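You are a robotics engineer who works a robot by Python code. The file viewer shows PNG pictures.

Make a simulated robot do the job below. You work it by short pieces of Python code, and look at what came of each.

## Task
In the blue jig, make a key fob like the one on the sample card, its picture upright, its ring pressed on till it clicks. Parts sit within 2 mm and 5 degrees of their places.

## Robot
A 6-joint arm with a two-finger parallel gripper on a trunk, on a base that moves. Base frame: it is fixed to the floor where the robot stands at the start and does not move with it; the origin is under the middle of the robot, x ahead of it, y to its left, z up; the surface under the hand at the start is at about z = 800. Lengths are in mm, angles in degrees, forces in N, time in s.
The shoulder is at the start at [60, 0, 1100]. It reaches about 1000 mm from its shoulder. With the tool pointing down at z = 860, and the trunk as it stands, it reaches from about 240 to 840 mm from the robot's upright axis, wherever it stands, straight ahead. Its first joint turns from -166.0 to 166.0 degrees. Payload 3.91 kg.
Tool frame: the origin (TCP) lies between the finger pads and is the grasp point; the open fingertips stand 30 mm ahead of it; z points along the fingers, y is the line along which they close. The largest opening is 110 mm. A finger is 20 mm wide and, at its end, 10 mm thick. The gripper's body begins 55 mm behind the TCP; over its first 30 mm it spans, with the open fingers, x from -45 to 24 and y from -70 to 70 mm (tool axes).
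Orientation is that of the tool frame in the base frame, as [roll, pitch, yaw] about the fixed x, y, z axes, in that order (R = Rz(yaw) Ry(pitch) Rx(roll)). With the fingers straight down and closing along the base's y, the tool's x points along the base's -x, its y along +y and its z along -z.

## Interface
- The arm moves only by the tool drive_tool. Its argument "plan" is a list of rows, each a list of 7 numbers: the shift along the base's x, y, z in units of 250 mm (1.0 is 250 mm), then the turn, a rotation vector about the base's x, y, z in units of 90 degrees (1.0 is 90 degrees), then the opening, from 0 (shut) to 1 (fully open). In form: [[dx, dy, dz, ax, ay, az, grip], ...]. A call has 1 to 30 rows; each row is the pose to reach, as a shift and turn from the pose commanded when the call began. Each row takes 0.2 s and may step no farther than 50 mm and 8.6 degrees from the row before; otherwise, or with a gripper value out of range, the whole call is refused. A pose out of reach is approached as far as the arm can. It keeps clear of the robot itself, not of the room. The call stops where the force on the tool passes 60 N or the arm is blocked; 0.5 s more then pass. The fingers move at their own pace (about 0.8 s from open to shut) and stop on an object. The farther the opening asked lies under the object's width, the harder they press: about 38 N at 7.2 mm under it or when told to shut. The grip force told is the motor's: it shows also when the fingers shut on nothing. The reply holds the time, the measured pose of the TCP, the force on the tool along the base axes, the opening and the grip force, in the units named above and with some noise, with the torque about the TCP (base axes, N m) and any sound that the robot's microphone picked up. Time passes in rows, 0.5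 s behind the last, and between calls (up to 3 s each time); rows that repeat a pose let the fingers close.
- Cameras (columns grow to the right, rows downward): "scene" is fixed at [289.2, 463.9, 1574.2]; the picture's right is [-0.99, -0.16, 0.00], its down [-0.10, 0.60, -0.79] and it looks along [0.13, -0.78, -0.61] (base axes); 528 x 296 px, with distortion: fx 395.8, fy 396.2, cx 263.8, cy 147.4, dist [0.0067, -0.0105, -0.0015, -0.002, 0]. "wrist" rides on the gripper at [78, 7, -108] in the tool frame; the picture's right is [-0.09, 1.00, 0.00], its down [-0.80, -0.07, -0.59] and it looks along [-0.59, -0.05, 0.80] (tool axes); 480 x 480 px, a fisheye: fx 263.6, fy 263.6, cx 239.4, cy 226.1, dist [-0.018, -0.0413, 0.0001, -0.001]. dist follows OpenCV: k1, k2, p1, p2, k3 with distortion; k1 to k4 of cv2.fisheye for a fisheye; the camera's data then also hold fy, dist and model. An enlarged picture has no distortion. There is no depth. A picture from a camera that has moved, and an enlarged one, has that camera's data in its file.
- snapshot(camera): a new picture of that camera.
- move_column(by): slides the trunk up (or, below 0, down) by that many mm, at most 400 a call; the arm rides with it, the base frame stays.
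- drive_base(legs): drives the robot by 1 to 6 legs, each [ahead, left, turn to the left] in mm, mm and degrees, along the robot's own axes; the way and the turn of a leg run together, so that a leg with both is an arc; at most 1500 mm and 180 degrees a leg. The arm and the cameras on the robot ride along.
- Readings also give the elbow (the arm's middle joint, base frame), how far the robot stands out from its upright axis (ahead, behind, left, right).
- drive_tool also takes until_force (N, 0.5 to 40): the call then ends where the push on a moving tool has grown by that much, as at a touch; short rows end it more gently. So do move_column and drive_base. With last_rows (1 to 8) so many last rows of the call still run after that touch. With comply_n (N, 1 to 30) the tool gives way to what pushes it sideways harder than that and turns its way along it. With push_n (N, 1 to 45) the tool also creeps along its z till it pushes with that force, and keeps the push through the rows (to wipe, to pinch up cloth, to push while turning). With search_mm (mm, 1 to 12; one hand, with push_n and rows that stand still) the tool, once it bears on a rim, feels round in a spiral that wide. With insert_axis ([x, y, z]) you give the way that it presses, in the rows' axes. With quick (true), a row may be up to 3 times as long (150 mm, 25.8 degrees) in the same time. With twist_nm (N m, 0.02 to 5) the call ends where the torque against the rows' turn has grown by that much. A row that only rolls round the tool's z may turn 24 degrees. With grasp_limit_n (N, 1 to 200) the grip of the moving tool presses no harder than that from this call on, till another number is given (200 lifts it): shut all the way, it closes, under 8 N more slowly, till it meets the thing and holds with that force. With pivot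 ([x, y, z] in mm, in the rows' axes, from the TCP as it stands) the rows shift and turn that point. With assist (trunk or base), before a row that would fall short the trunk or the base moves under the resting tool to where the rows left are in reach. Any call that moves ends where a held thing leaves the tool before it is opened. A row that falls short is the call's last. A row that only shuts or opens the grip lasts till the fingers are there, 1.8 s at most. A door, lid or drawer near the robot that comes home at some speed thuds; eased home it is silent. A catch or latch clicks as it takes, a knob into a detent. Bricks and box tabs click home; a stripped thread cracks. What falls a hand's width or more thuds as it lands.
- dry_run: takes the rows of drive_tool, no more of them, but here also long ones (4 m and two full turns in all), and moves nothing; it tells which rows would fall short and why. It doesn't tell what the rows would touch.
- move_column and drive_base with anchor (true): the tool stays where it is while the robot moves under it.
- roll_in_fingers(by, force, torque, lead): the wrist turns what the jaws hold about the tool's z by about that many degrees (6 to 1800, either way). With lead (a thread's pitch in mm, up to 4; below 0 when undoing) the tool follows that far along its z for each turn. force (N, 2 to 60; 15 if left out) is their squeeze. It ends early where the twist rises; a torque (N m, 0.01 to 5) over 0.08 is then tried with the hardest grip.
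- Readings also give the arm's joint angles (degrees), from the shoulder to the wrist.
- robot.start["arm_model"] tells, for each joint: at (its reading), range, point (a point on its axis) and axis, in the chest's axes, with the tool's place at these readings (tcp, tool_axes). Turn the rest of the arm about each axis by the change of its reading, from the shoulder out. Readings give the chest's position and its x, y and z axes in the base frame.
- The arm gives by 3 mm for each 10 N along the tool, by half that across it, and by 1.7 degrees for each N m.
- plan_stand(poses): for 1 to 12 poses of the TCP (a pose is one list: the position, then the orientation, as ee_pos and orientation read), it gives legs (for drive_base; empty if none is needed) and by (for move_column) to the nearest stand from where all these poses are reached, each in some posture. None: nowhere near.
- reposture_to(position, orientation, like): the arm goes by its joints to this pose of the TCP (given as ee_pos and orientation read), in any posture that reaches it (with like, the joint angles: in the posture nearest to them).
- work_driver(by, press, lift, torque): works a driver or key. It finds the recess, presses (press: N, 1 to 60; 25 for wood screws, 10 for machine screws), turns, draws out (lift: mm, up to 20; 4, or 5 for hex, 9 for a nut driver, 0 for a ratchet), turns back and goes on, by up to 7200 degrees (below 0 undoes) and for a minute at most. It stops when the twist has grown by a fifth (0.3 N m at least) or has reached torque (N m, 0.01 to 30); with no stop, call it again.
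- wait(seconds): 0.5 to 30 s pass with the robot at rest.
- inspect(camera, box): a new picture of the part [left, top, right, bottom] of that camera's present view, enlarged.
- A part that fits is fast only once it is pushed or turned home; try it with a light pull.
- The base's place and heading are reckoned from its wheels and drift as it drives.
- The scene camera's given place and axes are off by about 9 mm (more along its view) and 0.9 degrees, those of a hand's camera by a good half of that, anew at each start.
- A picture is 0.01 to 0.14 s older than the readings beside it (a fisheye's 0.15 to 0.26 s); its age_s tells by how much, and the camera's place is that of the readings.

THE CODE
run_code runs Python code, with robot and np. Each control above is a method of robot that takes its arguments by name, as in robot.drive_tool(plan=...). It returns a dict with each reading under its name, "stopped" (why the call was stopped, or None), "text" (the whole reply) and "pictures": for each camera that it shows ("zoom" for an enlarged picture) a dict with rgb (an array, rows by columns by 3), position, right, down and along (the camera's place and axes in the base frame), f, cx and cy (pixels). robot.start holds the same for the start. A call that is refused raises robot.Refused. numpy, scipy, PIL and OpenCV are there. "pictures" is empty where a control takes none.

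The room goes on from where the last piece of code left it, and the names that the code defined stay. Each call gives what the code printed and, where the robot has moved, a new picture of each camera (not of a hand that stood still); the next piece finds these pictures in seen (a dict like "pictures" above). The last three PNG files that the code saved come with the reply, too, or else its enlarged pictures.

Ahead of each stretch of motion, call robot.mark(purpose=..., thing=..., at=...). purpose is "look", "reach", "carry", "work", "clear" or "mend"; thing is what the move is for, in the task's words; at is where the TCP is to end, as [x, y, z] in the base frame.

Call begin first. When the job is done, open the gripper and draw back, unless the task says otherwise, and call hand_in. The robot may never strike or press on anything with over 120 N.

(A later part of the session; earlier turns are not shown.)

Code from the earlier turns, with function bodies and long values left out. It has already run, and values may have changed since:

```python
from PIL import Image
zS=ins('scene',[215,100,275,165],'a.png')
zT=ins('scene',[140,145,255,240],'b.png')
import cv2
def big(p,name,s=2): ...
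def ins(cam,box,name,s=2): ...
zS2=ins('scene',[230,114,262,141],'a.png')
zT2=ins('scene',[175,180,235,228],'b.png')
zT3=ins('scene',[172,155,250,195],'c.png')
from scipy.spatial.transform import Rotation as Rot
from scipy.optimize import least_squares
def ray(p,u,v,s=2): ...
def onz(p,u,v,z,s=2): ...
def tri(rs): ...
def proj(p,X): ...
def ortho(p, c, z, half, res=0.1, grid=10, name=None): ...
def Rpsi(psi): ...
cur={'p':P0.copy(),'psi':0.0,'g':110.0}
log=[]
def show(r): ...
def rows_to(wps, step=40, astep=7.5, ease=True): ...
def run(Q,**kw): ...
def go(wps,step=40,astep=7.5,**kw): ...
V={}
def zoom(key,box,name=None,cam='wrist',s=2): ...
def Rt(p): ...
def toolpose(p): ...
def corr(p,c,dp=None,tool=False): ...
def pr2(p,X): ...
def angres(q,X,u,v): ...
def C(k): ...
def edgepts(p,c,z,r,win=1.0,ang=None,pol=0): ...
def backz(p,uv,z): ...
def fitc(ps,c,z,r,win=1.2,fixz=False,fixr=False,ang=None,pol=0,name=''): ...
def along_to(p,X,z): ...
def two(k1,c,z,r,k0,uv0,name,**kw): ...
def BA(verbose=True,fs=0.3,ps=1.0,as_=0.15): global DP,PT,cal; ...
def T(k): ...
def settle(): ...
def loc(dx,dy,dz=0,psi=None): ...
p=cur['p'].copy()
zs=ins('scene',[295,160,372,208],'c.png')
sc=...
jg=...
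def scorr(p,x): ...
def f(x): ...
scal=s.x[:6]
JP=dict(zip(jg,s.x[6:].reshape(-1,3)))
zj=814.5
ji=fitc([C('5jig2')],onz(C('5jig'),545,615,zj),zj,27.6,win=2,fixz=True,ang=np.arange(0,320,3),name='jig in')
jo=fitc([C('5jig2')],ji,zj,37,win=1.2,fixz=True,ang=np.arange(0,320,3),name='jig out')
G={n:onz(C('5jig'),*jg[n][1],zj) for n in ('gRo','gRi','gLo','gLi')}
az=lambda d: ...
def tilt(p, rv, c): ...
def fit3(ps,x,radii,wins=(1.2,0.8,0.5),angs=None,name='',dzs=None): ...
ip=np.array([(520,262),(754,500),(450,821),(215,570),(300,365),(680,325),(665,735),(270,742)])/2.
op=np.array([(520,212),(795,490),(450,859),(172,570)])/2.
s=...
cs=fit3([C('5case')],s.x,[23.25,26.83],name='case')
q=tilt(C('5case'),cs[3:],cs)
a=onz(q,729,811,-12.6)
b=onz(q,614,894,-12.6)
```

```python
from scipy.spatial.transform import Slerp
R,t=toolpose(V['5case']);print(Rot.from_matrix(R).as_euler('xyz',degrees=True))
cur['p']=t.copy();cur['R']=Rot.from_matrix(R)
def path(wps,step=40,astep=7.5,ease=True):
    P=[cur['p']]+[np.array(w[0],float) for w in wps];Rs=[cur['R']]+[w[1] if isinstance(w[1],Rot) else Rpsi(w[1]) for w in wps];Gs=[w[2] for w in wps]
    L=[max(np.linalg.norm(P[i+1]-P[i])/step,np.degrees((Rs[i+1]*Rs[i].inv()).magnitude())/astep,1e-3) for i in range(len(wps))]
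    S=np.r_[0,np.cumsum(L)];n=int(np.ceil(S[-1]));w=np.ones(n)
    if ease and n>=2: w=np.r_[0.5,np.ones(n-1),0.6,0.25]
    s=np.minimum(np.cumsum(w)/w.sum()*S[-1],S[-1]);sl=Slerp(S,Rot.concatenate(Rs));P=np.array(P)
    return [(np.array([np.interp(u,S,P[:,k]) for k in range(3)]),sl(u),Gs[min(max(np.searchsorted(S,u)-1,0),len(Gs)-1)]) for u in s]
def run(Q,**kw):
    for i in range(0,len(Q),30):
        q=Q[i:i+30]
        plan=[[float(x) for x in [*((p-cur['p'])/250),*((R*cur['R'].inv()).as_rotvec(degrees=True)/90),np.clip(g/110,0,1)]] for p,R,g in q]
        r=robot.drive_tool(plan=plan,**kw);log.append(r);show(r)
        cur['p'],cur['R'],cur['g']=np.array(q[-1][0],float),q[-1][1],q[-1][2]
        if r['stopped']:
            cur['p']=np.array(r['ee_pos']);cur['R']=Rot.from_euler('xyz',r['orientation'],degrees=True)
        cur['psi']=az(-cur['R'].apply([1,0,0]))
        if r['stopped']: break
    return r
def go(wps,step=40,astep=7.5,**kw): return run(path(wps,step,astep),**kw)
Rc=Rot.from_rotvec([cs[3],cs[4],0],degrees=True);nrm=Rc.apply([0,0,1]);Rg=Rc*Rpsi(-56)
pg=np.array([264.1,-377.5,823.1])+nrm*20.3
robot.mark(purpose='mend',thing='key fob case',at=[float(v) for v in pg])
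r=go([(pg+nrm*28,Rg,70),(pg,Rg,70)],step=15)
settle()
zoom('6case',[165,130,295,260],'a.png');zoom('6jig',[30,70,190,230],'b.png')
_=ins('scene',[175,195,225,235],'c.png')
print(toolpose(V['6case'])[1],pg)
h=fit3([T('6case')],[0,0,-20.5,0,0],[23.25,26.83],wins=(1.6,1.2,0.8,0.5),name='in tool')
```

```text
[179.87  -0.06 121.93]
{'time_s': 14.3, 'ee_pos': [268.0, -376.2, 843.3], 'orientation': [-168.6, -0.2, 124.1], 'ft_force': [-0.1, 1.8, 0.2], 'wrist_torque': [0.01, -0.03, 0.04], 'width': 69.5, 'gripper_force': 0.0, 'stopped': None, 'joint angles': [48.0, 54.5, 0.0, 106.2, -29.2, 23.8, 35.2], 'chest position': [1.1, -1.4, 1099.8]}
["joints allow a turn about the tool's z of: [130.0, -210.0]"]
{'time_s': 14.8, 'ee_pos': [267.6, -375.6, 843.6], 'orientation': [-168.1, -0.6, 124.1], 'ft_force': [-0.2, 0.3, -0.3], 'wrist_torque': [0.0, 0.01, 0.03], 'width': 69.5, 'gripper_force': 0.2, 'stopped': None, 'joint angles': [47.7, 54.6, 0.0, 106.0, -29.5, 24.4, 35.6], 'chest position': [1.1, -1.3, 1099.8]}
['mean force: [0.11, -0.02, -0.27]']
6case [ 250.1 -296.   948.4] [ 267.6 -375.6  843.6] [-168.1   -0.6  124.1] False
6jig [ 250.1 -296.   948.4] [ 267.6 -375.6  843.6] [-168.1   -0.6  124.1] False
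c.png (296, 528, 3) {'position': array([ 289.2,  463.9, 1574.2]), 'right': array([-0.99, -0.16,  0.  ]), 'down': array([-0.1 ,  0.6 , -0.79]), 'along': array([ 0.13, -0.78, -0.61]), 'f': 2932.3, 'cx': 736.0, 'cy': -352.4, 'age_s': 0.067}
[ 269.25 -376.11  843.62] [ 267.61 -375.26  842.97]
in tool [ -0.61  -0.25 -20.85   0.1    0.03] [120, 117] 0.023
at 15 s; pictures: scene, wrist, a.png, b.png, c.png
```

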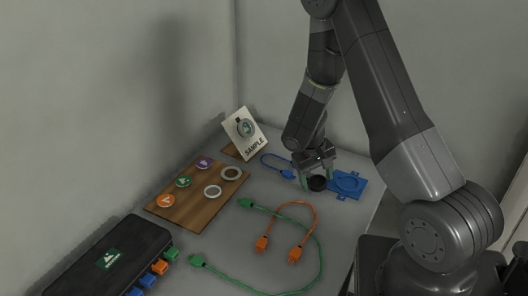

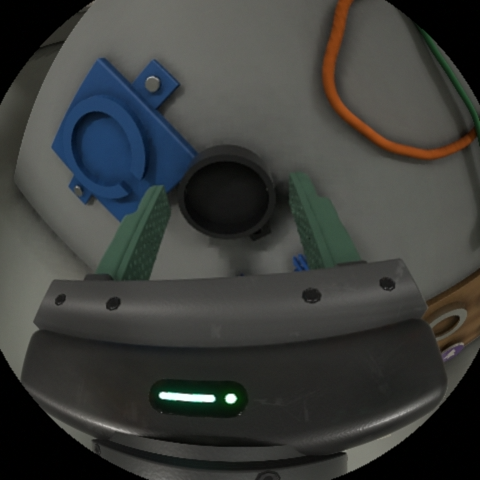

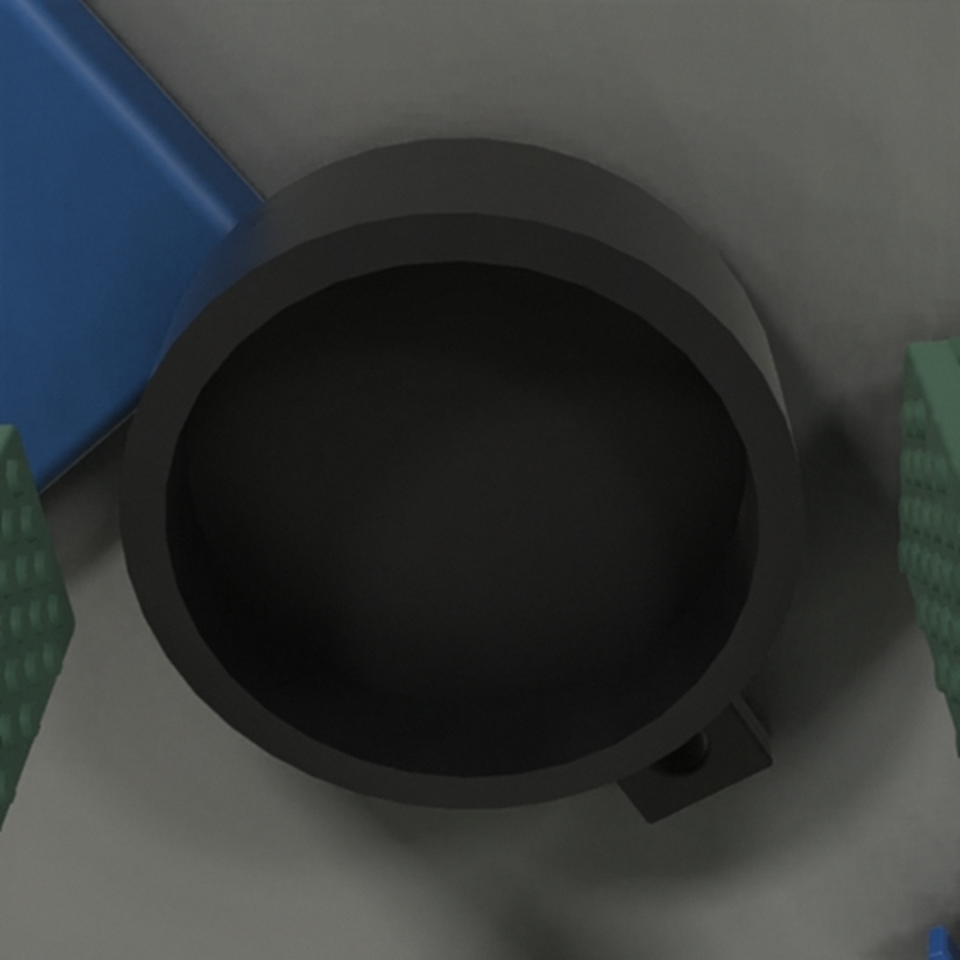

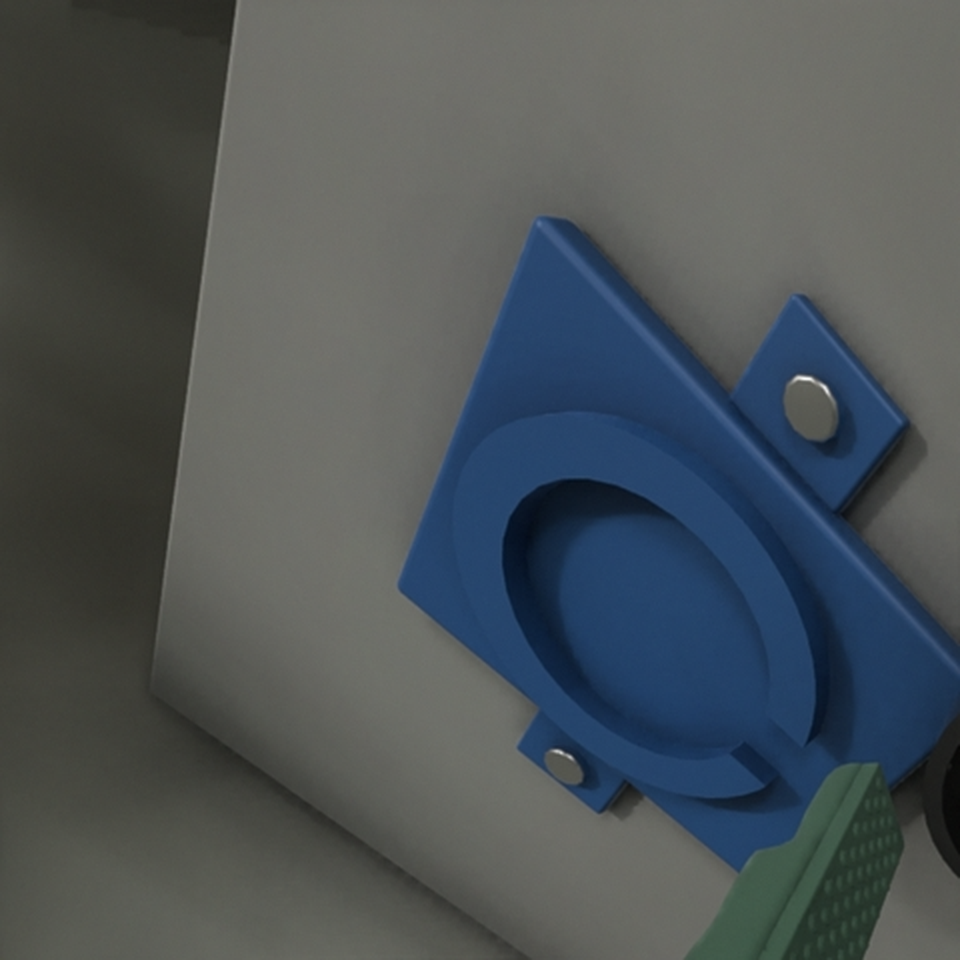

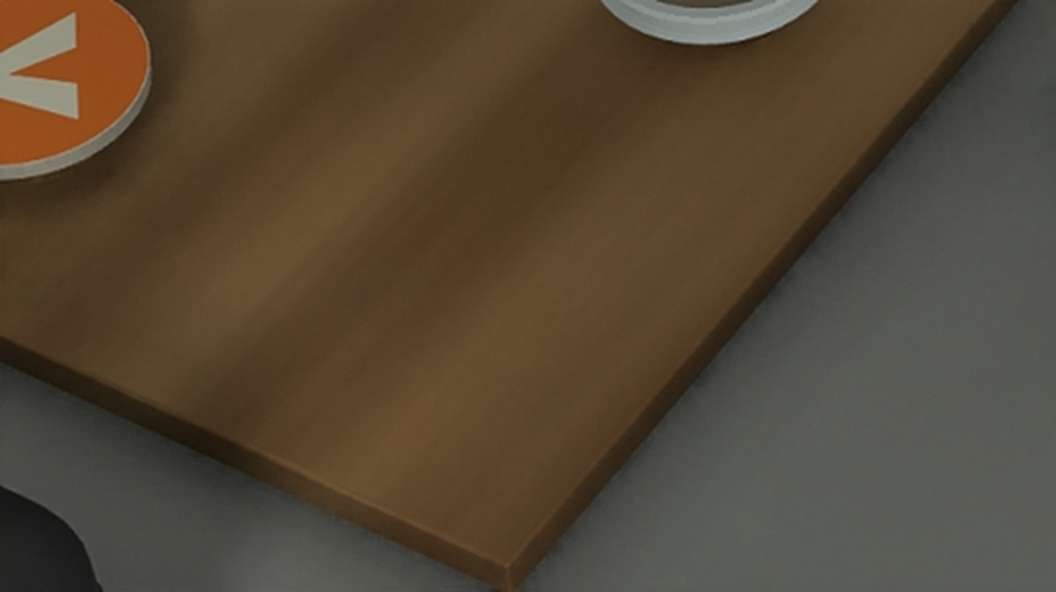

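```python
r=run([(cur['p'],cur['R'],0)],grasp_limit_n=22)
zoom('7case',[165,130,295,260],'a.png')
h=fit3([T('7case')],h,[23.25,26.83],name='in tool')
p=cur['p'].copy()
r=go([(p+nrm*8,cur['R'],0),(np.array([250,-380,860]),-54,0)],step=12,astep=5)
zoom('8case',[165,130,295,260])
h=fit3([T('8case')],h,[23.25,26.83],wins=(1.6,1.2,0.8,0.5),name='in tool')
settle()
zoom('9case',[165,130,295,260],'b.png')
h=fit3([T('9case')],h,[23.25,26.83],name='in tool')
zoom('9jig',[50,80,200,230],'c.png');
```

```text
{'time_s': 17.5, 'ee_pos': [267.6, -375.6, 843.4], 'orientation': [-168.1, 0.0, 124.2], 'ft_force': [0.2, 0.4, 1.2], 'wrist_torque': [0.03, -0.01, -0.01], 'width': 52.8, 'gripper_force': 22.4, 'stopped': None, 'joint angles': [47.8, 54.6, 0.0, 106.4, -30.6, 23.6, 36.8], 'chest position': [1.0, -1.2, 1099.8]}
['mean force: [-0.03, -0.1, 0.25]', "joints allow a turn about the tool's z of: [130.0, -210.0]"]
7case [ 249.6 -295.   947. ] [ 267.6 -375.6  843.4] [-168.1    0.   124.2] False
in tool [ -1.11   0.08 -20.52  -0.15   0.1 ] [119, 120] 0.023
{'time_s': 19.2, 'ee_pos': [249.5, -380.7, 857.8], 'orientation': [179.9, -0.1, 126.1], 'ft_force': [-0.4, -0.6, -1.1], 'wrist_torque': [0.0, 0.0, 0.0], 'width': 52.8, 'gripper_force': 21.9, 'stopped': None, 'joint angles': [54.6, 51.0, 0.0, 102.6, 0.0, 26.5, -0.7], 'chest position': [0.9, -1.4, 1099.8]}
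["joints allow a turn about the tool's z of: [170.0, -170.0]"]
8case [ 209.3 -312.7  967. ] [ 249.5 -380.7  857.8] [179.9  -0.1 126.1] False
in tool [ -1.11   0.08 -20.57  -0.18   0.06] [118, 120] 0.024
{'time_s': 19.7, 'ee_pos': [249.7, -379.9, 859.5], 'orientation': [180.0, 0.0, 126.1], 'ft_force': [0.0, 0.3, -0.2], 'wrist_torque': [0.02, -0.04, -0.01], 'width': 52.8, 'gripper_force': 22.2, 'stopped': None, 'joint angles': [54.6, 50.9, 0.0, 102.6, -0.1, 26.6, -0.6], 'chest position': [0.9, -1.4, 1099.8]}
['mean force: [0.13, -0.13, -0.06]']
9case [ 209.5 -313.2  969. ] [ 249.7 -379.9  859.5] [180.    0.  126.1] False
in tool [ -1.11   0.09 -20.57  -0.17   0.08] [119, 120] 0.023
9jig [ 209.5 -313.2  969. ] [ 249.7 -379.9  859.5] [180.    0.  126.1] False
at 20 s; pictures: scene, wrist, a.png, b.png, c.png
```

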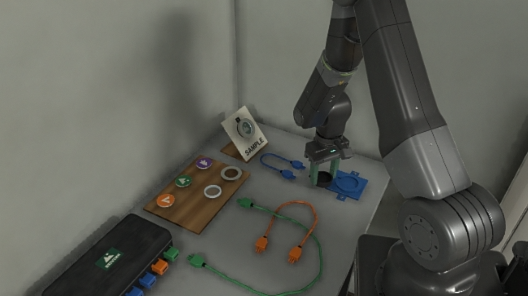

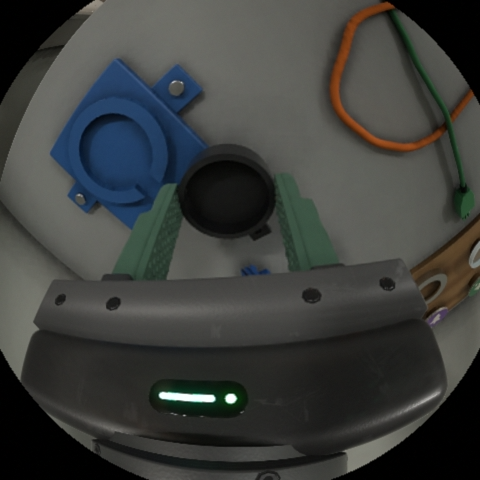

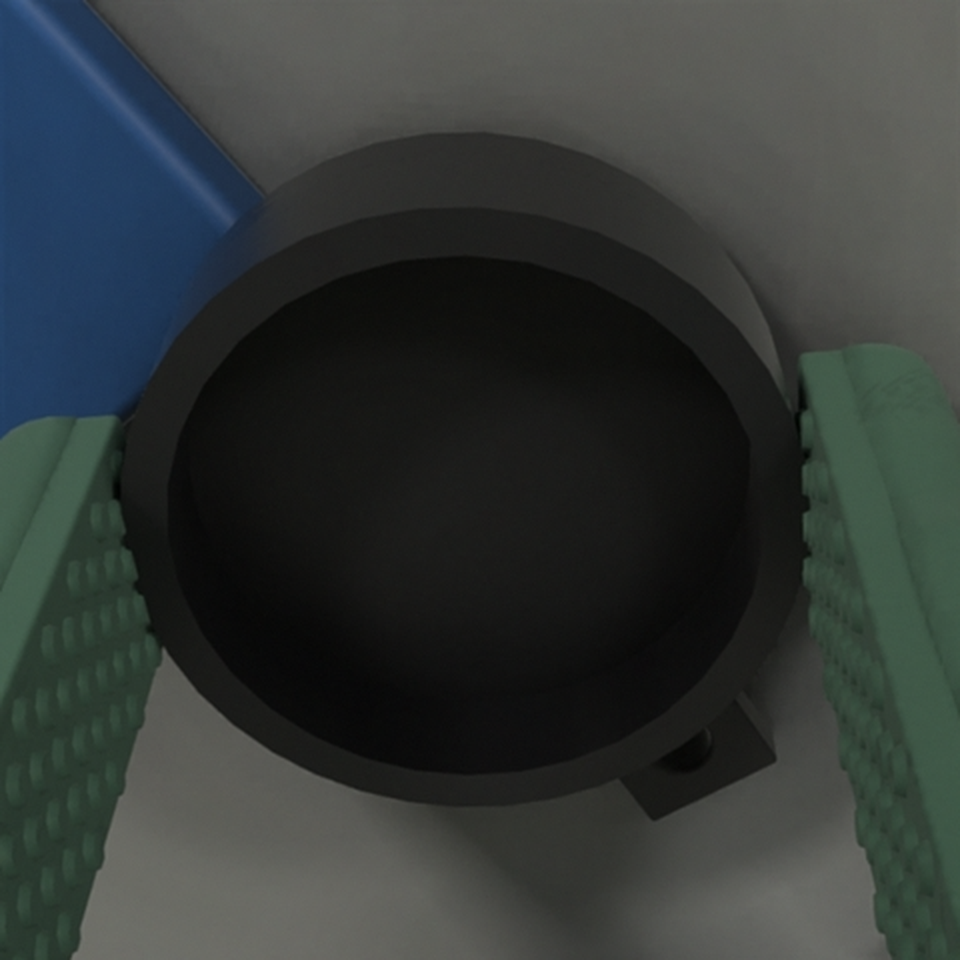

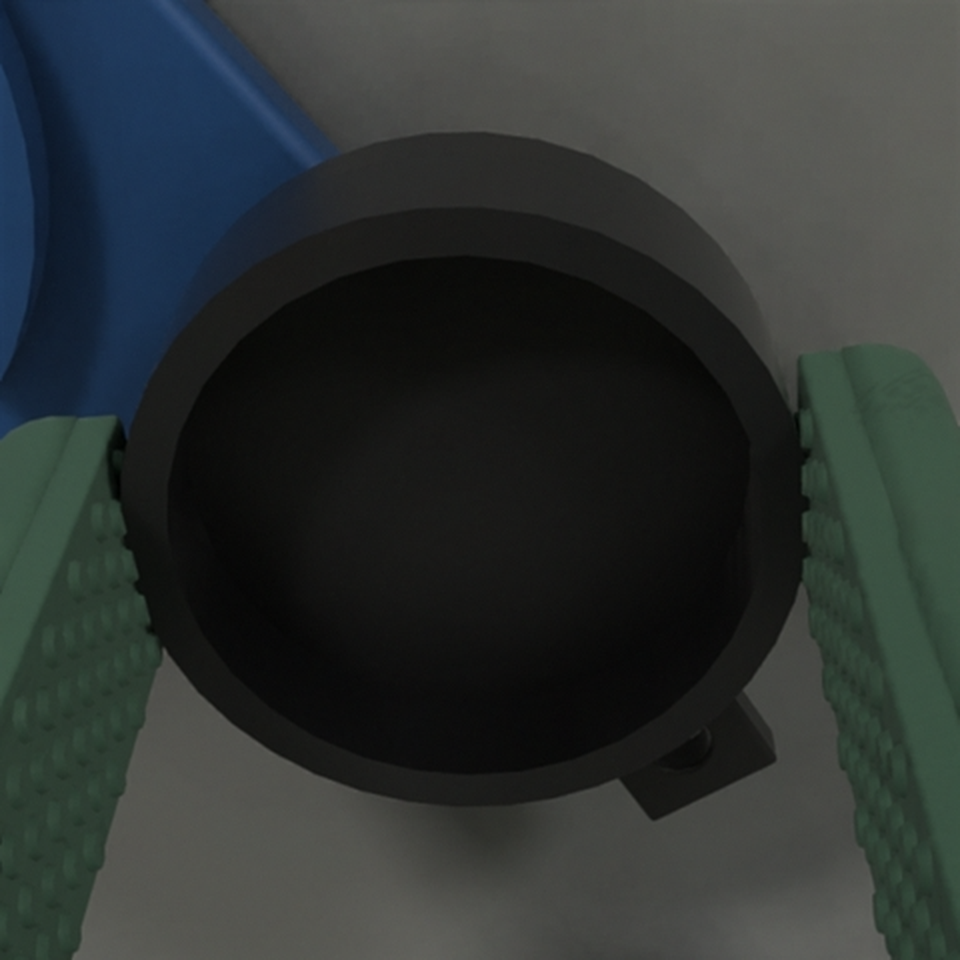

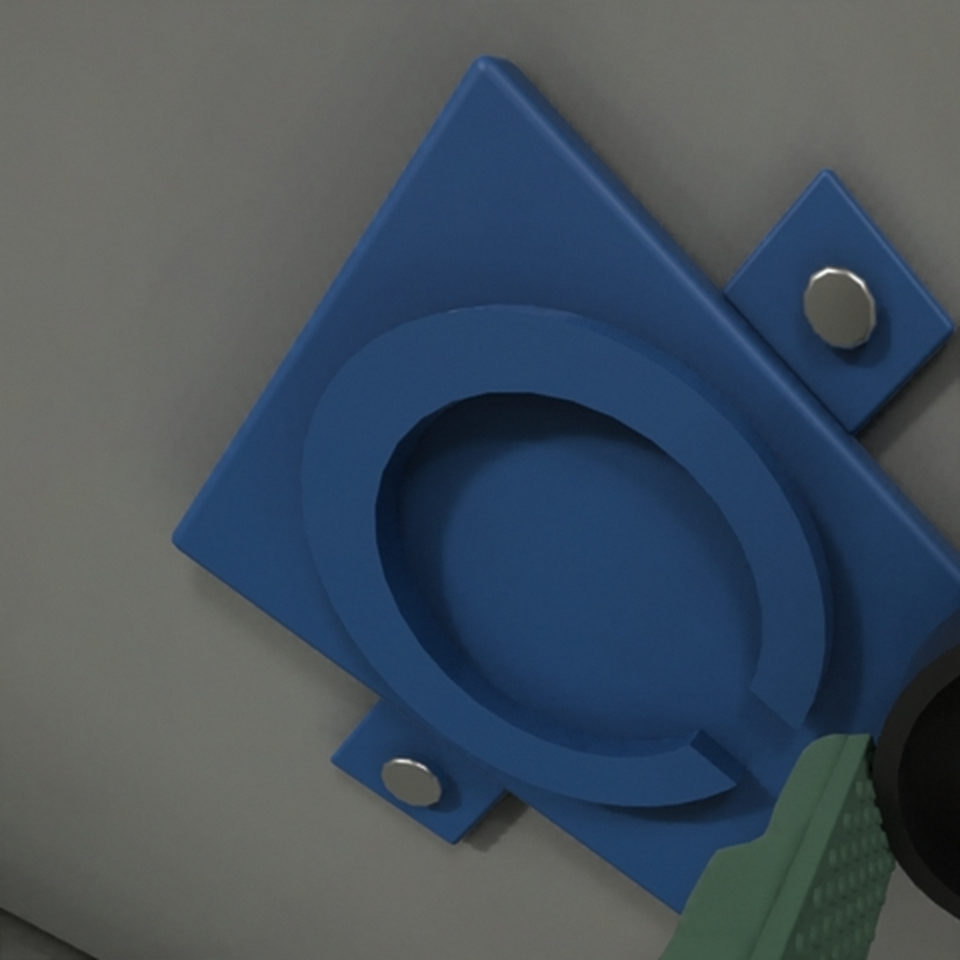

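```python
an=np.arange(0,320,3)
for k in ('5jig2','6jig','9jig'):
    a=fitc([C(k)],ji,814.5,27.47,win=1.6,fixz=True,ang=an,name=k);fitc([C(k)],a,814.5,37,fixz=True,ang=an,name=k)
ji=fitc([C(k) for k in ('5jig2','6jig','9jig')],ji,814.5,27.47,ang=an,name='all')
jj=fit3([C('9jig')],[*ji[:3],0,0],[27.47,37.02],angs=[an,an],name='9')
jj=fit3([C('5jig2')],[*ji[:3],0,0],[27.47,37.02],angs=[an,an],name='5')
jj=fit3([C('6jig')],[*ji[:3],0,0],[27.47,37.02],angs=[an,an],name='6')
q=tilt(T('9case'),h[3:],h);a=onz(q,776,759,-12.6);b=onz(q,654,821,-12.6);print(a,b,az(a+b),az(a-b)-90)
for z in (-16,-17,-18,-19): print(z,np.linalg.norm(onz(q,470,132,z)[:2]))
print(toolpose(V['9jig'])[1],cur)
```

```text
5jig2 [ 174.68 -397.68  814.5    27.47] n [107] med 0.03
5jig2 [ 174.67 -397.64  814.5    37.02] n [107] med 0.032
6jig [ 175.19 -398.79  814.5    27.59] n [107] med 0.056
6jig [ 175.15 -398.79  814.5    37.2 ] n [106] med 0.061
9jig [ 174.54 -399.02  814.5    27.72] n [107] med 0.033
9jig [ 174.52 -399.    814.5    37.35] n [107] med 0.031
all [ 174.61 -399.27  813.8    27.78] n [87, 107, 107] med 0.157
9 [ 174.91 -398.32  815.72   -0.01    0.22] [107, 107] 0.038
5 [ 174.69 -397.69  814.47    0.1     0.21] [107, 107] 0.022
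6 [ 175.54 -398.4   815.01    0.11    0.26] [107, 107] 0.04
[ 33.89  25.06 -12.6 ] [ 40.32  13.15 -12.6 ] 27.244756866346467 28.351495225620454
-16 26.782332048913858
-17 26.453875726546258
-18 26.12545085123908
-19 25.79705862405918
[ 249.67 -380.23  861.04] {'p': array([ 250., -380.,  860.]), 'psi': np.float64(-54.0), 'g': 0, 'R': Rotation.from_matrix(array([[-0.59,  0.81,  0.  ],
                            [ 0.81,  0.59,  0.  ],
                            [-0.  ,  0.  , -1.  ]]))}
at 20 s; pictures: none, as the robot has not moved
```

```python
J=np.array([174.8,-398.3,815.3]);psi=-46.9
pt=J+loc(1.1,-0.1,38.6,psi)+[0.2,0.2,0]
robot.mark(purpose='carry',thing='key fob case',at=[float(pt[0]),float(pt[1]),846])
r=go([(pt+[12,3,5],psi,0),(pt,psi,0)],step=22,astep=5)
settle()
zoom('Ajig',[150,100,315,265],'a.png');zoom('Acase',[165,130,295,260])
h=fit3([T('Acase')],h,[23.25,26.83],name='in tool')
print(toolpose(V['Ajig'])[1],cur['p'])
_=ortho(T('Ajig'),(0,0),-39.4,48,0.1,5,'b.png')
```

```text
{'time_s': 21.8, 'ee_pos': [175.7, -399.6, 854.5], 'orientation': [179.8, 0.1, 133.1], 'ft_force': [-1.2, -0.3, 0.3], 'wrist_torque': [-0.02, -0.03, -0.01], 'width': 52.8, 'gripper_force': 22.6, 'stopped': None, 'joint angles': [64.8, 51.3, 0.0, 103.9, 0.4, 24.6, -18.2], 'chest position': [0.6, -1.5, 1099.8]}
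["joints allow a turn about the tool's z of: [190.0, -150.0]"]
{'time_s': 22.3, 'ee_pos': [175.7, -399.7, 854.5], 'orientation': [179.8, 0.1, 133.1], 'ft_force': [-0.2, -0.4, 0.0], 'wrist_torque': [0.03, -0.01, -0.03], 'width': 52.8, 'gripper_force': 22.1, 'stopped': None, 'joint angles': [64.8, 51.3, 0.0, 103.9, 0.4, 24.6, -18.3], 'chest position': [0.6, -1.5, 1099.8]}
['mean force: [-0.26, 0.08, -0.19]']
Ajig [ 128.5 -338.   961.3] [ 175.7 -399.7  854.5] [179.8   0.1 133.1] False
Acase [ 128.5 -338.   961.3] [ 175.7 -399.7  854.5] [179.8   0.1 133.1] False
in tool [ -1.12   0.09 -20.53  -0.21   0.08] [120, 120] 0.021
[ 177.02 -399.56  853.5 ] [ 175.68 -398.97  853.9 ]
at 22 s; pictures: scene, wrist, a.png, b.png
```

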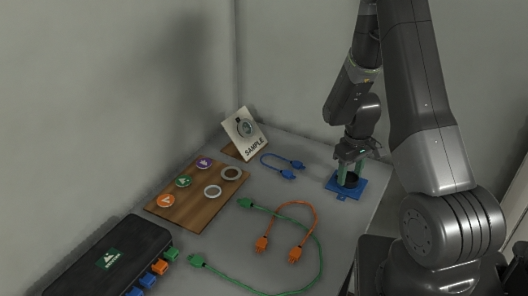

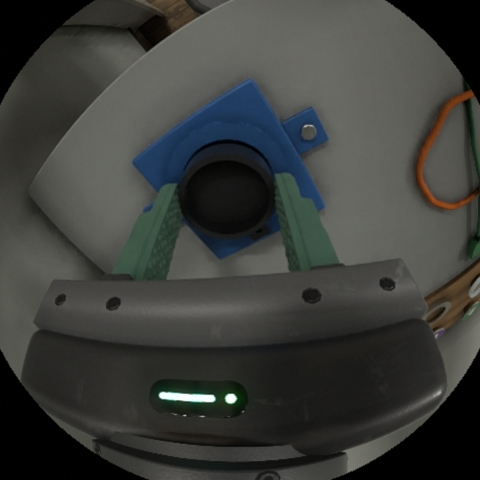

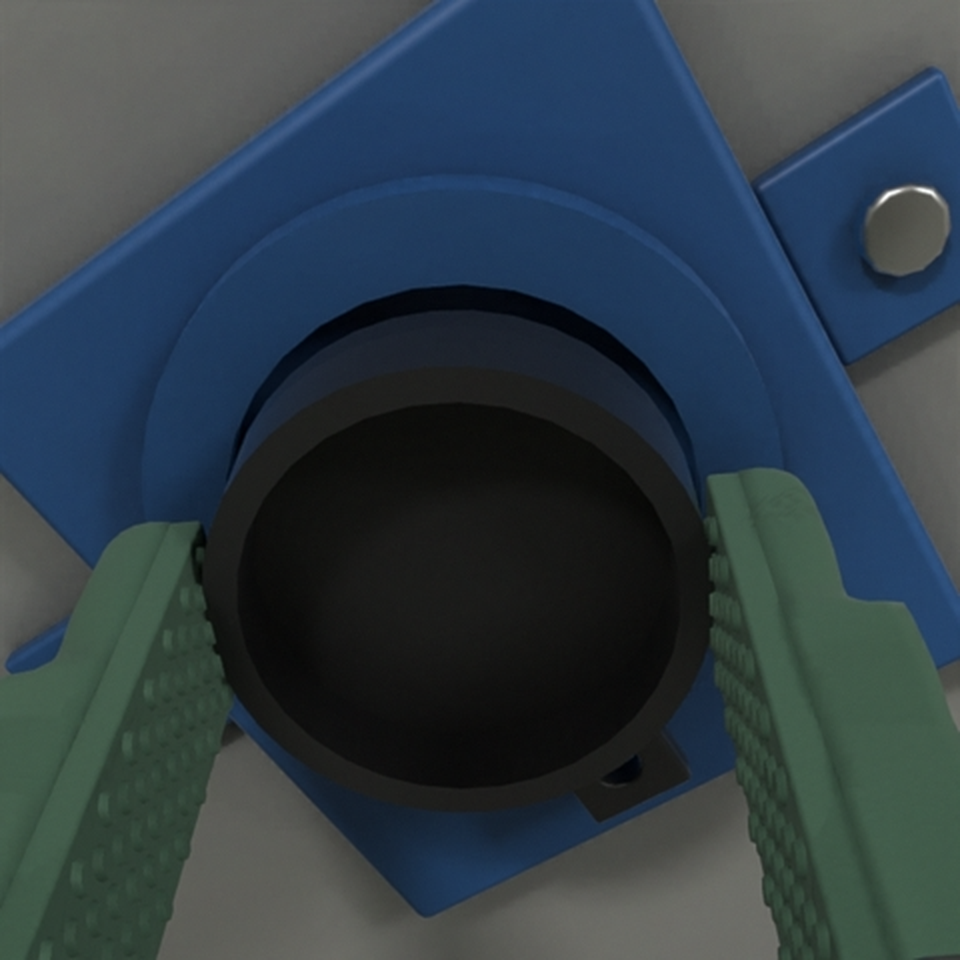

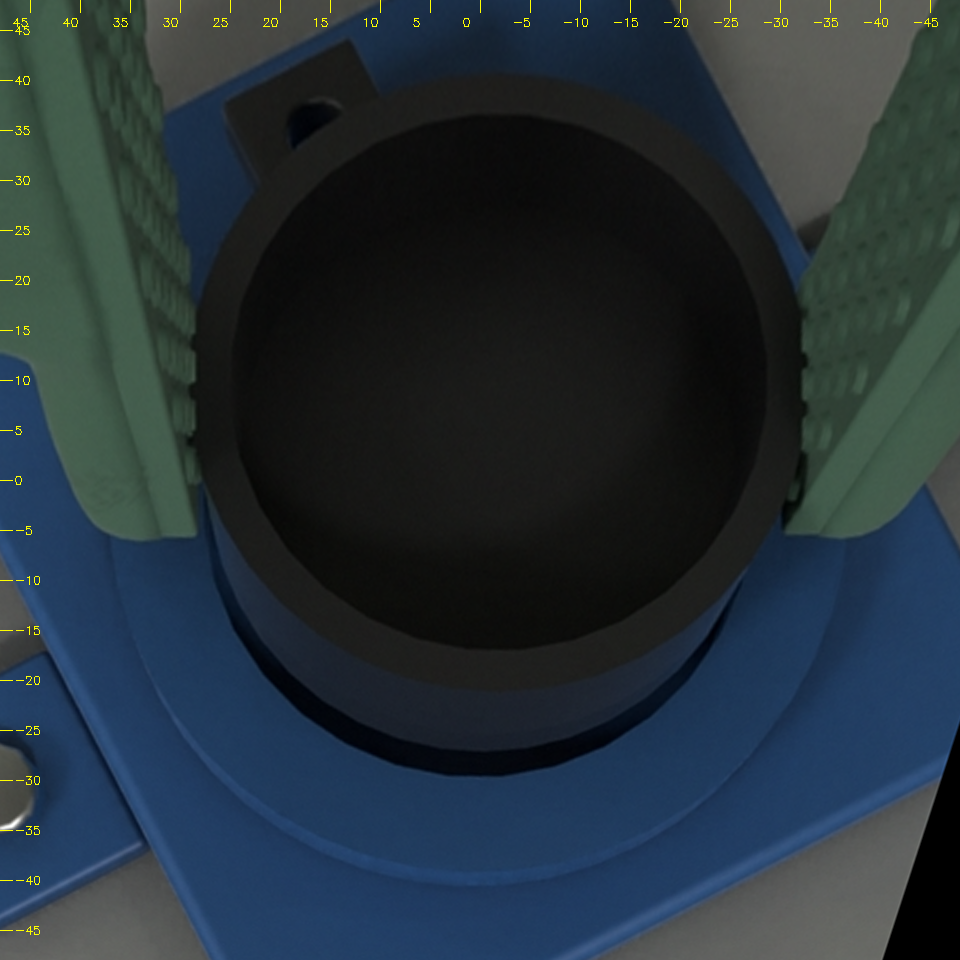

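```python
an=np.arange(104,250,1.5)
for z in (-38,-39,-40): a=fitc([T('Ajig')],(-2,0),z,27.5,win=0.9,fixz=True,ang=an,pol=1,name='in')
a=fitc([T('Ajig')],(-2,0),-39,27.5,win=0.9,fixr=True,ang=an,pol=1,name='in')
# scale check by screw and corner
for k,u,v,w in [('5jig',(740,379),(640,908),814.5-7),('9jig',(840,307),None,815.7-7)]:
    print(np.linalg.norm((onz(C(k),*u,w)-({'5jig':np.array([174.69,-397.69,0]),'9jig':np.array([174.91,-398.32,0])}[k]))[:2]))
for z in (-38,-39,-40):
    s_=onz(T('Ajig'),907,230,z-7);print(z,s_,s_[:2]-56.7*np.array([np.cos(np.radians(117.4)),np.sin(np.radians(117.4))]))
print(az(onz(T('Ajig'),848,364,-46)-onz(T('Ajig'),657,0,-46)))
```

```text
in [ -2.83   0.37 -38.    27.21] n [98] med 0.03
in [ -2.33   0.28 -39.    27.4 ] n [98] med 0.029
in [ -1.84   0.19 -40.    27.59] n [98] med 0.03
in [ -2.09   0.24 -39.49  27.5 ] n [98] med 0.03
57.16219624738681
57.38985527075271
-38 [-29.16  50.48 -45.  ] [-3.07  0.14]
-39 [-28.87  50.74 -46.  ] [-2.77  0.4 ]
-40 [-28.57  51.   -47.  ] [-2.48  0.66]
28.026426538024186
at 22 s; pictures: none, as the robot has not moved
```

```python
p=cur['p']+loc(-1.05,0.15,0);R=Rpsi(-46.7)
r=run([(p+[0,0,-d],R,0) for d in (0.5,1.3,2.2,3.2,4.5,6,7.5,8.5,9.3,10,10.7)],until_force=5)
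settle()
zoom('Bjig',[150,100,315,265],'a.png')
h=fit3([T('Bjig')],h,[23.25,26.83],name='in tool')
print(toolpose(V['Bjig'])[1],cur['p'])
```

```text
{'time_s': 24.7, 'ee_pos': [176.0, -397.4, 846.0], 'orientation': [179.8, 0.2, 133.1], 'ft_force': [0.2, -0.1, -0.2], 'wrist_torque': [0.0, -0.02, 0.06], 'width': 52.8, 'gripper_force': 22.3, 'stopped': "stopped in row 9: the force on the tool changed by as much as was asked; the commanded pose now lies on the row's line, as far along as the tool got", 'joint angles': [64.8, 52.3, 0.0, 104.2, 0.4, 23.5, -18.2], 'chest position': [0.6, -1.6, 1099.7]}
["joints allow a turn about the tool's z of: [190.0, -150.0]", "stopped in row 9: the force on the tool changed by as much as was asked; the commanded pose now lies on the row's line, as far along as the tool got"]
{'time_s': 25.2, 'ee_pos': [176.0, -397.4, 846.1], 'orientation': [179.8, 0.1, 133.1], 'ft_force': [0.5, 0.0, -1.3], 'wrist_torque': [0.02, 0.0, -0.03], 'width': 52.8, 'gripper_force': 22.0, 'stopped': None, 'joint angles': [64.8, 52.3, 0.0, 104.2, 0.4, 23.5, -18.2], 'chest position': [0.6, -1.6, 1099.8]}
['mean force: [-0.09, -0.36, -0.18]']
Bjig [ 127.1 -335.8  953.9] [ 176.  -397.4  846.1] [179.8   0.1 133.1] False
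in tool [ -1.14   0.1  -20.46  -0.19   0.26] [120, 120] 0.022
[ 175.67 -397.25  846.07] [ 176.  -397.4  846. ]
at 25 s; pictures: scene, wrist, a.png
```

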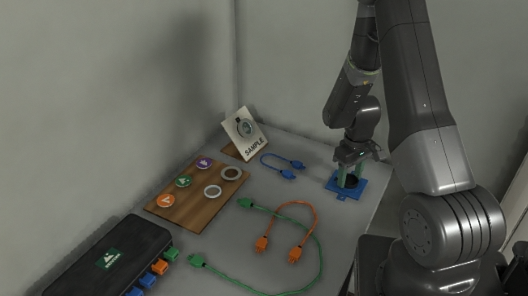

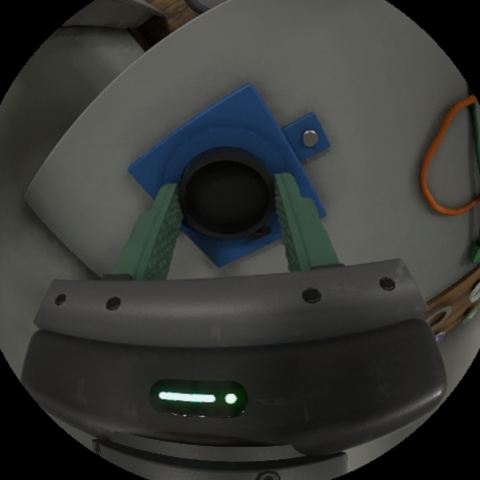

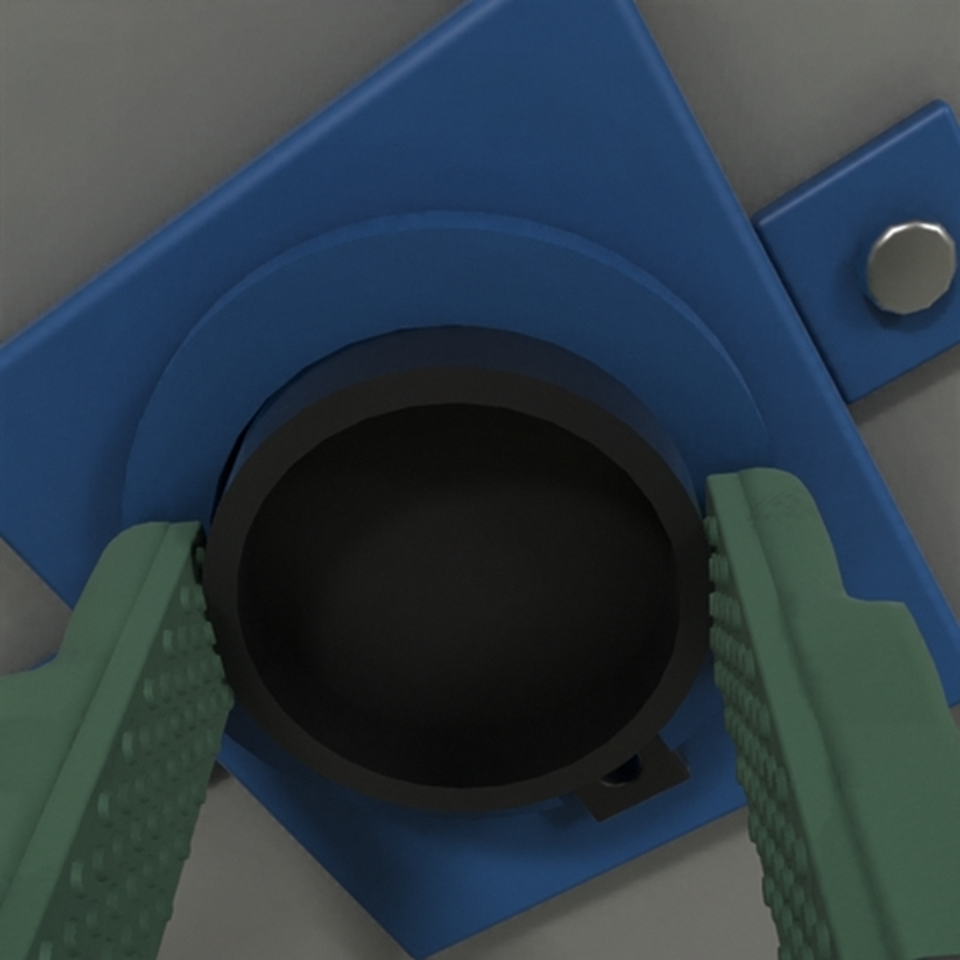

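```python
a=fitc([T('Bjig')],(-0.8,-0.6),-31.3,27.5,win=0.9,fixr=True,ang=np.arange(112,255,1.5),pol=1,name='in')
for z in (-30,-31,-32):
    s_=onz(T('Bjig'),911,267,z-7);print(z,s_,s_[:2]-57.3*np.array([np.cos(np.radians(117.6)),np.sin(np.radians(117.6))]))
zoom('Btab',[235,205,290,260],'a.png');zoom('Bedge',[225,135,290,200],'b.png')
_=ins('scene',[325,165,368,203],'c.png')
```

```text
in [ -1.07  -0.32 -30.41  27.5 ] n [92] med 0.03
-30 [-27.78  49.11 -37.  ] [-1.24 -1.67]
-31 [-27.46  49.37 -38.  ] [-0.92 -1.41]
-32 [-27.14  49.63 -39.  ] [-0.59 -1.15]
Btab [ 127.1 -335.8  953.9] [ 176.  -397.4  846.1] [179.8   0.1 133.1] False
Bedge [ 127.1 -335.8  953.9] [ 176.  -397.4  846.1] [179.8   0.1 133.1] False
c.png (296, 528, 3) {'position': array([ 289.2,  463.9, 1574.2]), 'right': array([-0.99, -0.16,  0.  ]), 'down': array([-0.1 ,  0.6 , -0.79]), 'along': array([ 0.13, -0.78, -0.61]), 'f': 3083.0, 'cx': -381.1, 'cy': -137.1, 'age_s': 0.105}
at 25 s; pictures: a.png, b.png, c.png
```

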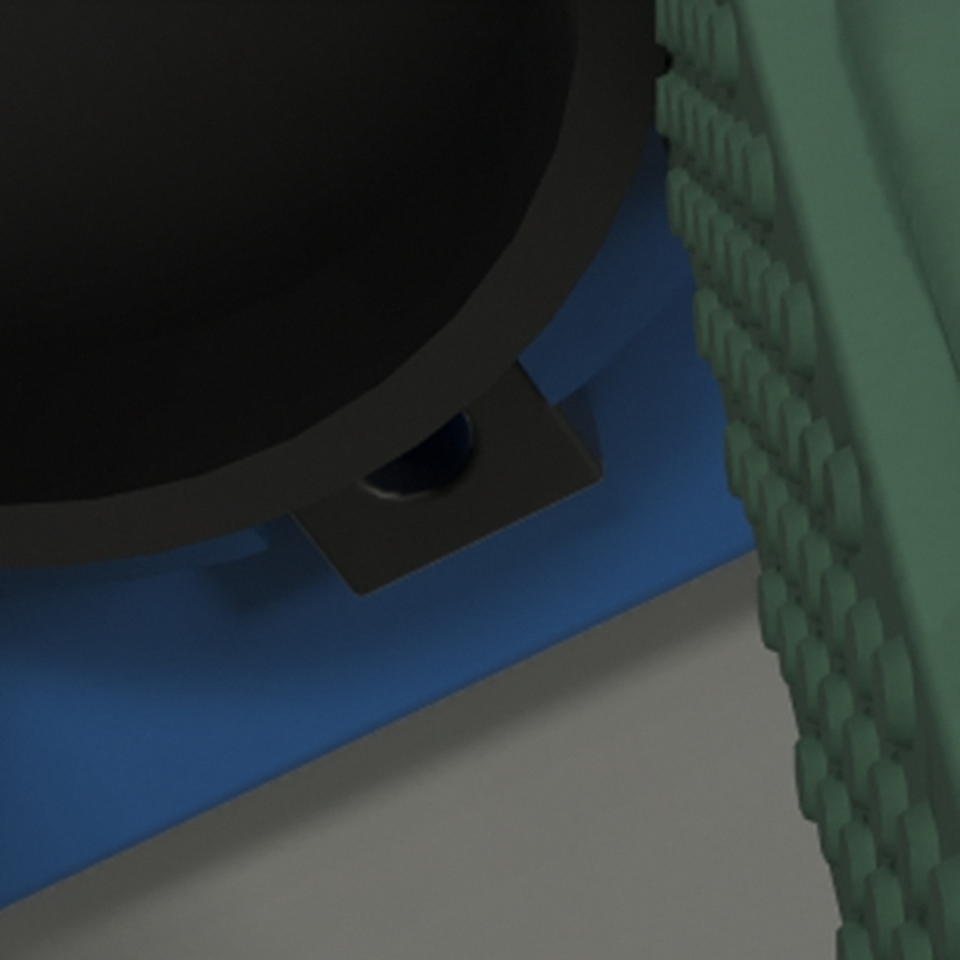

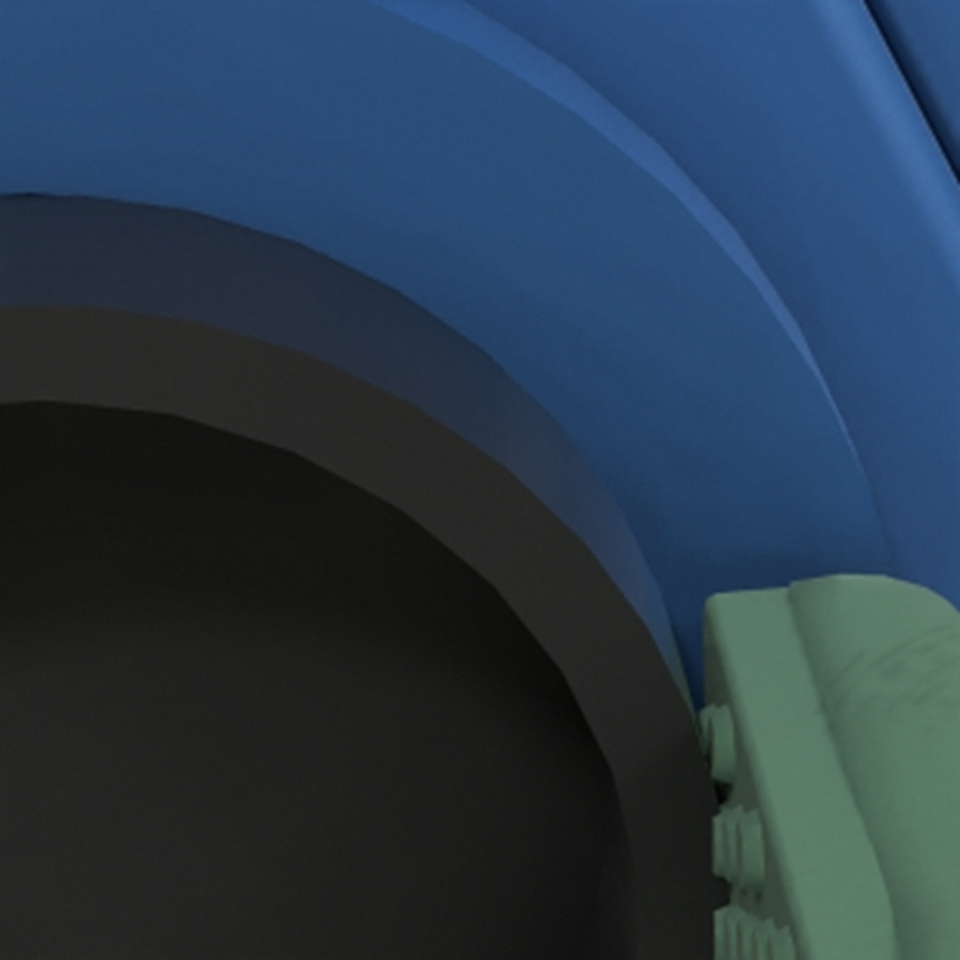

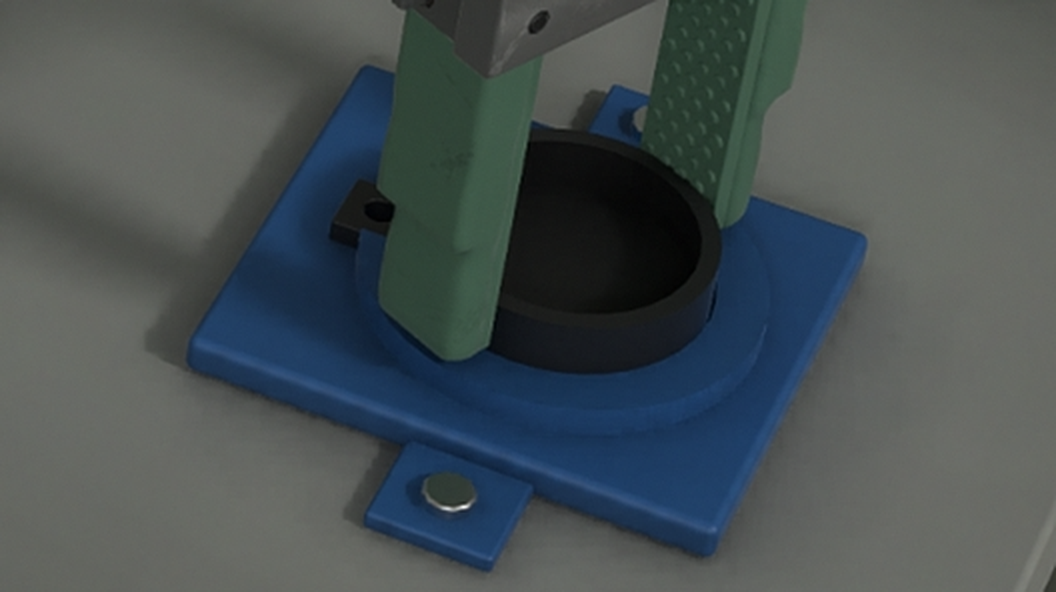

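```python
gp=fitc([C('3gr')],(637,-313),822.5,23.05,win=2,fixz=True,ang=np.r_[np.arange(-170,-20,2)],name='g3')
gp=fitc([C('0C')],gp,822,23.05,win=1.5,fixz=True,fixr=True,ang=np.r_[np.arange(-150,20,2)],name='g0')
oo=fitc([C('1or')],onz(C('1or'),478,512,821.95),821.95,23,win=1.5,fixz=True,name='orange')
e1=np.array([np.cos(np.radians(-19.5)),np.sin(np.radians(-19.5)),0])
for k,a in [('1tree',(0,682)),('1tree',(950,953)),('1or',(100,905)),('2gr',(0,693)),('2gr',(380,786))]: print((onz(C(k),*a,801.5)-gp[:3])@e1)
BL=onz(C('0C'),353,781,822);BR=onz(C('0C'),384,702,822);print(az(BR-BL)+90)
BL=onz(C('2gr'),571,687,822);BR=onz(C('2gr'),714,553,822);print(az(BR-BL)+90)
q=scorr(zT3,scal);print(az(onz(q,146,423,822)-onz(q,84,349,822))+90)
# sample: card plane, picture direction relative to the tab
qs=scorr(zS,scal);qw=C('0S')
cor=[tri([ray(qs,*a,1),ray(qw,*b)]) for a,b in [((153,104),(371,714)),((271,275),(557,384)),((368,190),(176,276))]];print(cor)
src=np.float32([(153,104),(263,24),(368,190),(272,276)]);dst=np.float32([(0,0),(100,0),(100,122),(0,122)])*7
Hm=cv2.getPerspectiveTransform(src,dst);k=zS['f']/zS2['f'];A=np.array([[k,0,zS['cx']-k*zS2['cx']],[0,k,zS['cy']-k*zS2['cy']],[0,0,1]])
Image.fromarray(cv2.warpPerspective(zS2['rgb'],Hm@A,(700,700),flags=cv2.INTER_CUBIC)).save('a.png')
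_=ortho(C('0C'),gp,822,30,0.08,5,'b.png')
```

```text
g3 [ 637.43 -316.63  822.5    22.68] n [74] med 0.073
g0 [ 636.17 -315.05  822.     23.05] n [85] med 0.056
orange [ 657.26 -232.5   821.95   22.95] n [120] med 0.056
66.66669756790924
65.998420746234
65.0078653039364
64.74706343285497
64.75055284787771
226.92212280901563
226.24616992122392
226.08959702720585
[(array([ 568.82, -491.29,  907.59]), [np.float64(0.03), np.float64(0.03)]), (array([ 479.73, -434.87,  819.47]), [np.float64(0.71), np.float64(0.71)]), (array([ 434.26, -559.6 ,  804.96]), [np.float64(0.54), np.float64(0.54)])]
at 25 s; pictures: a.png, b.png
```

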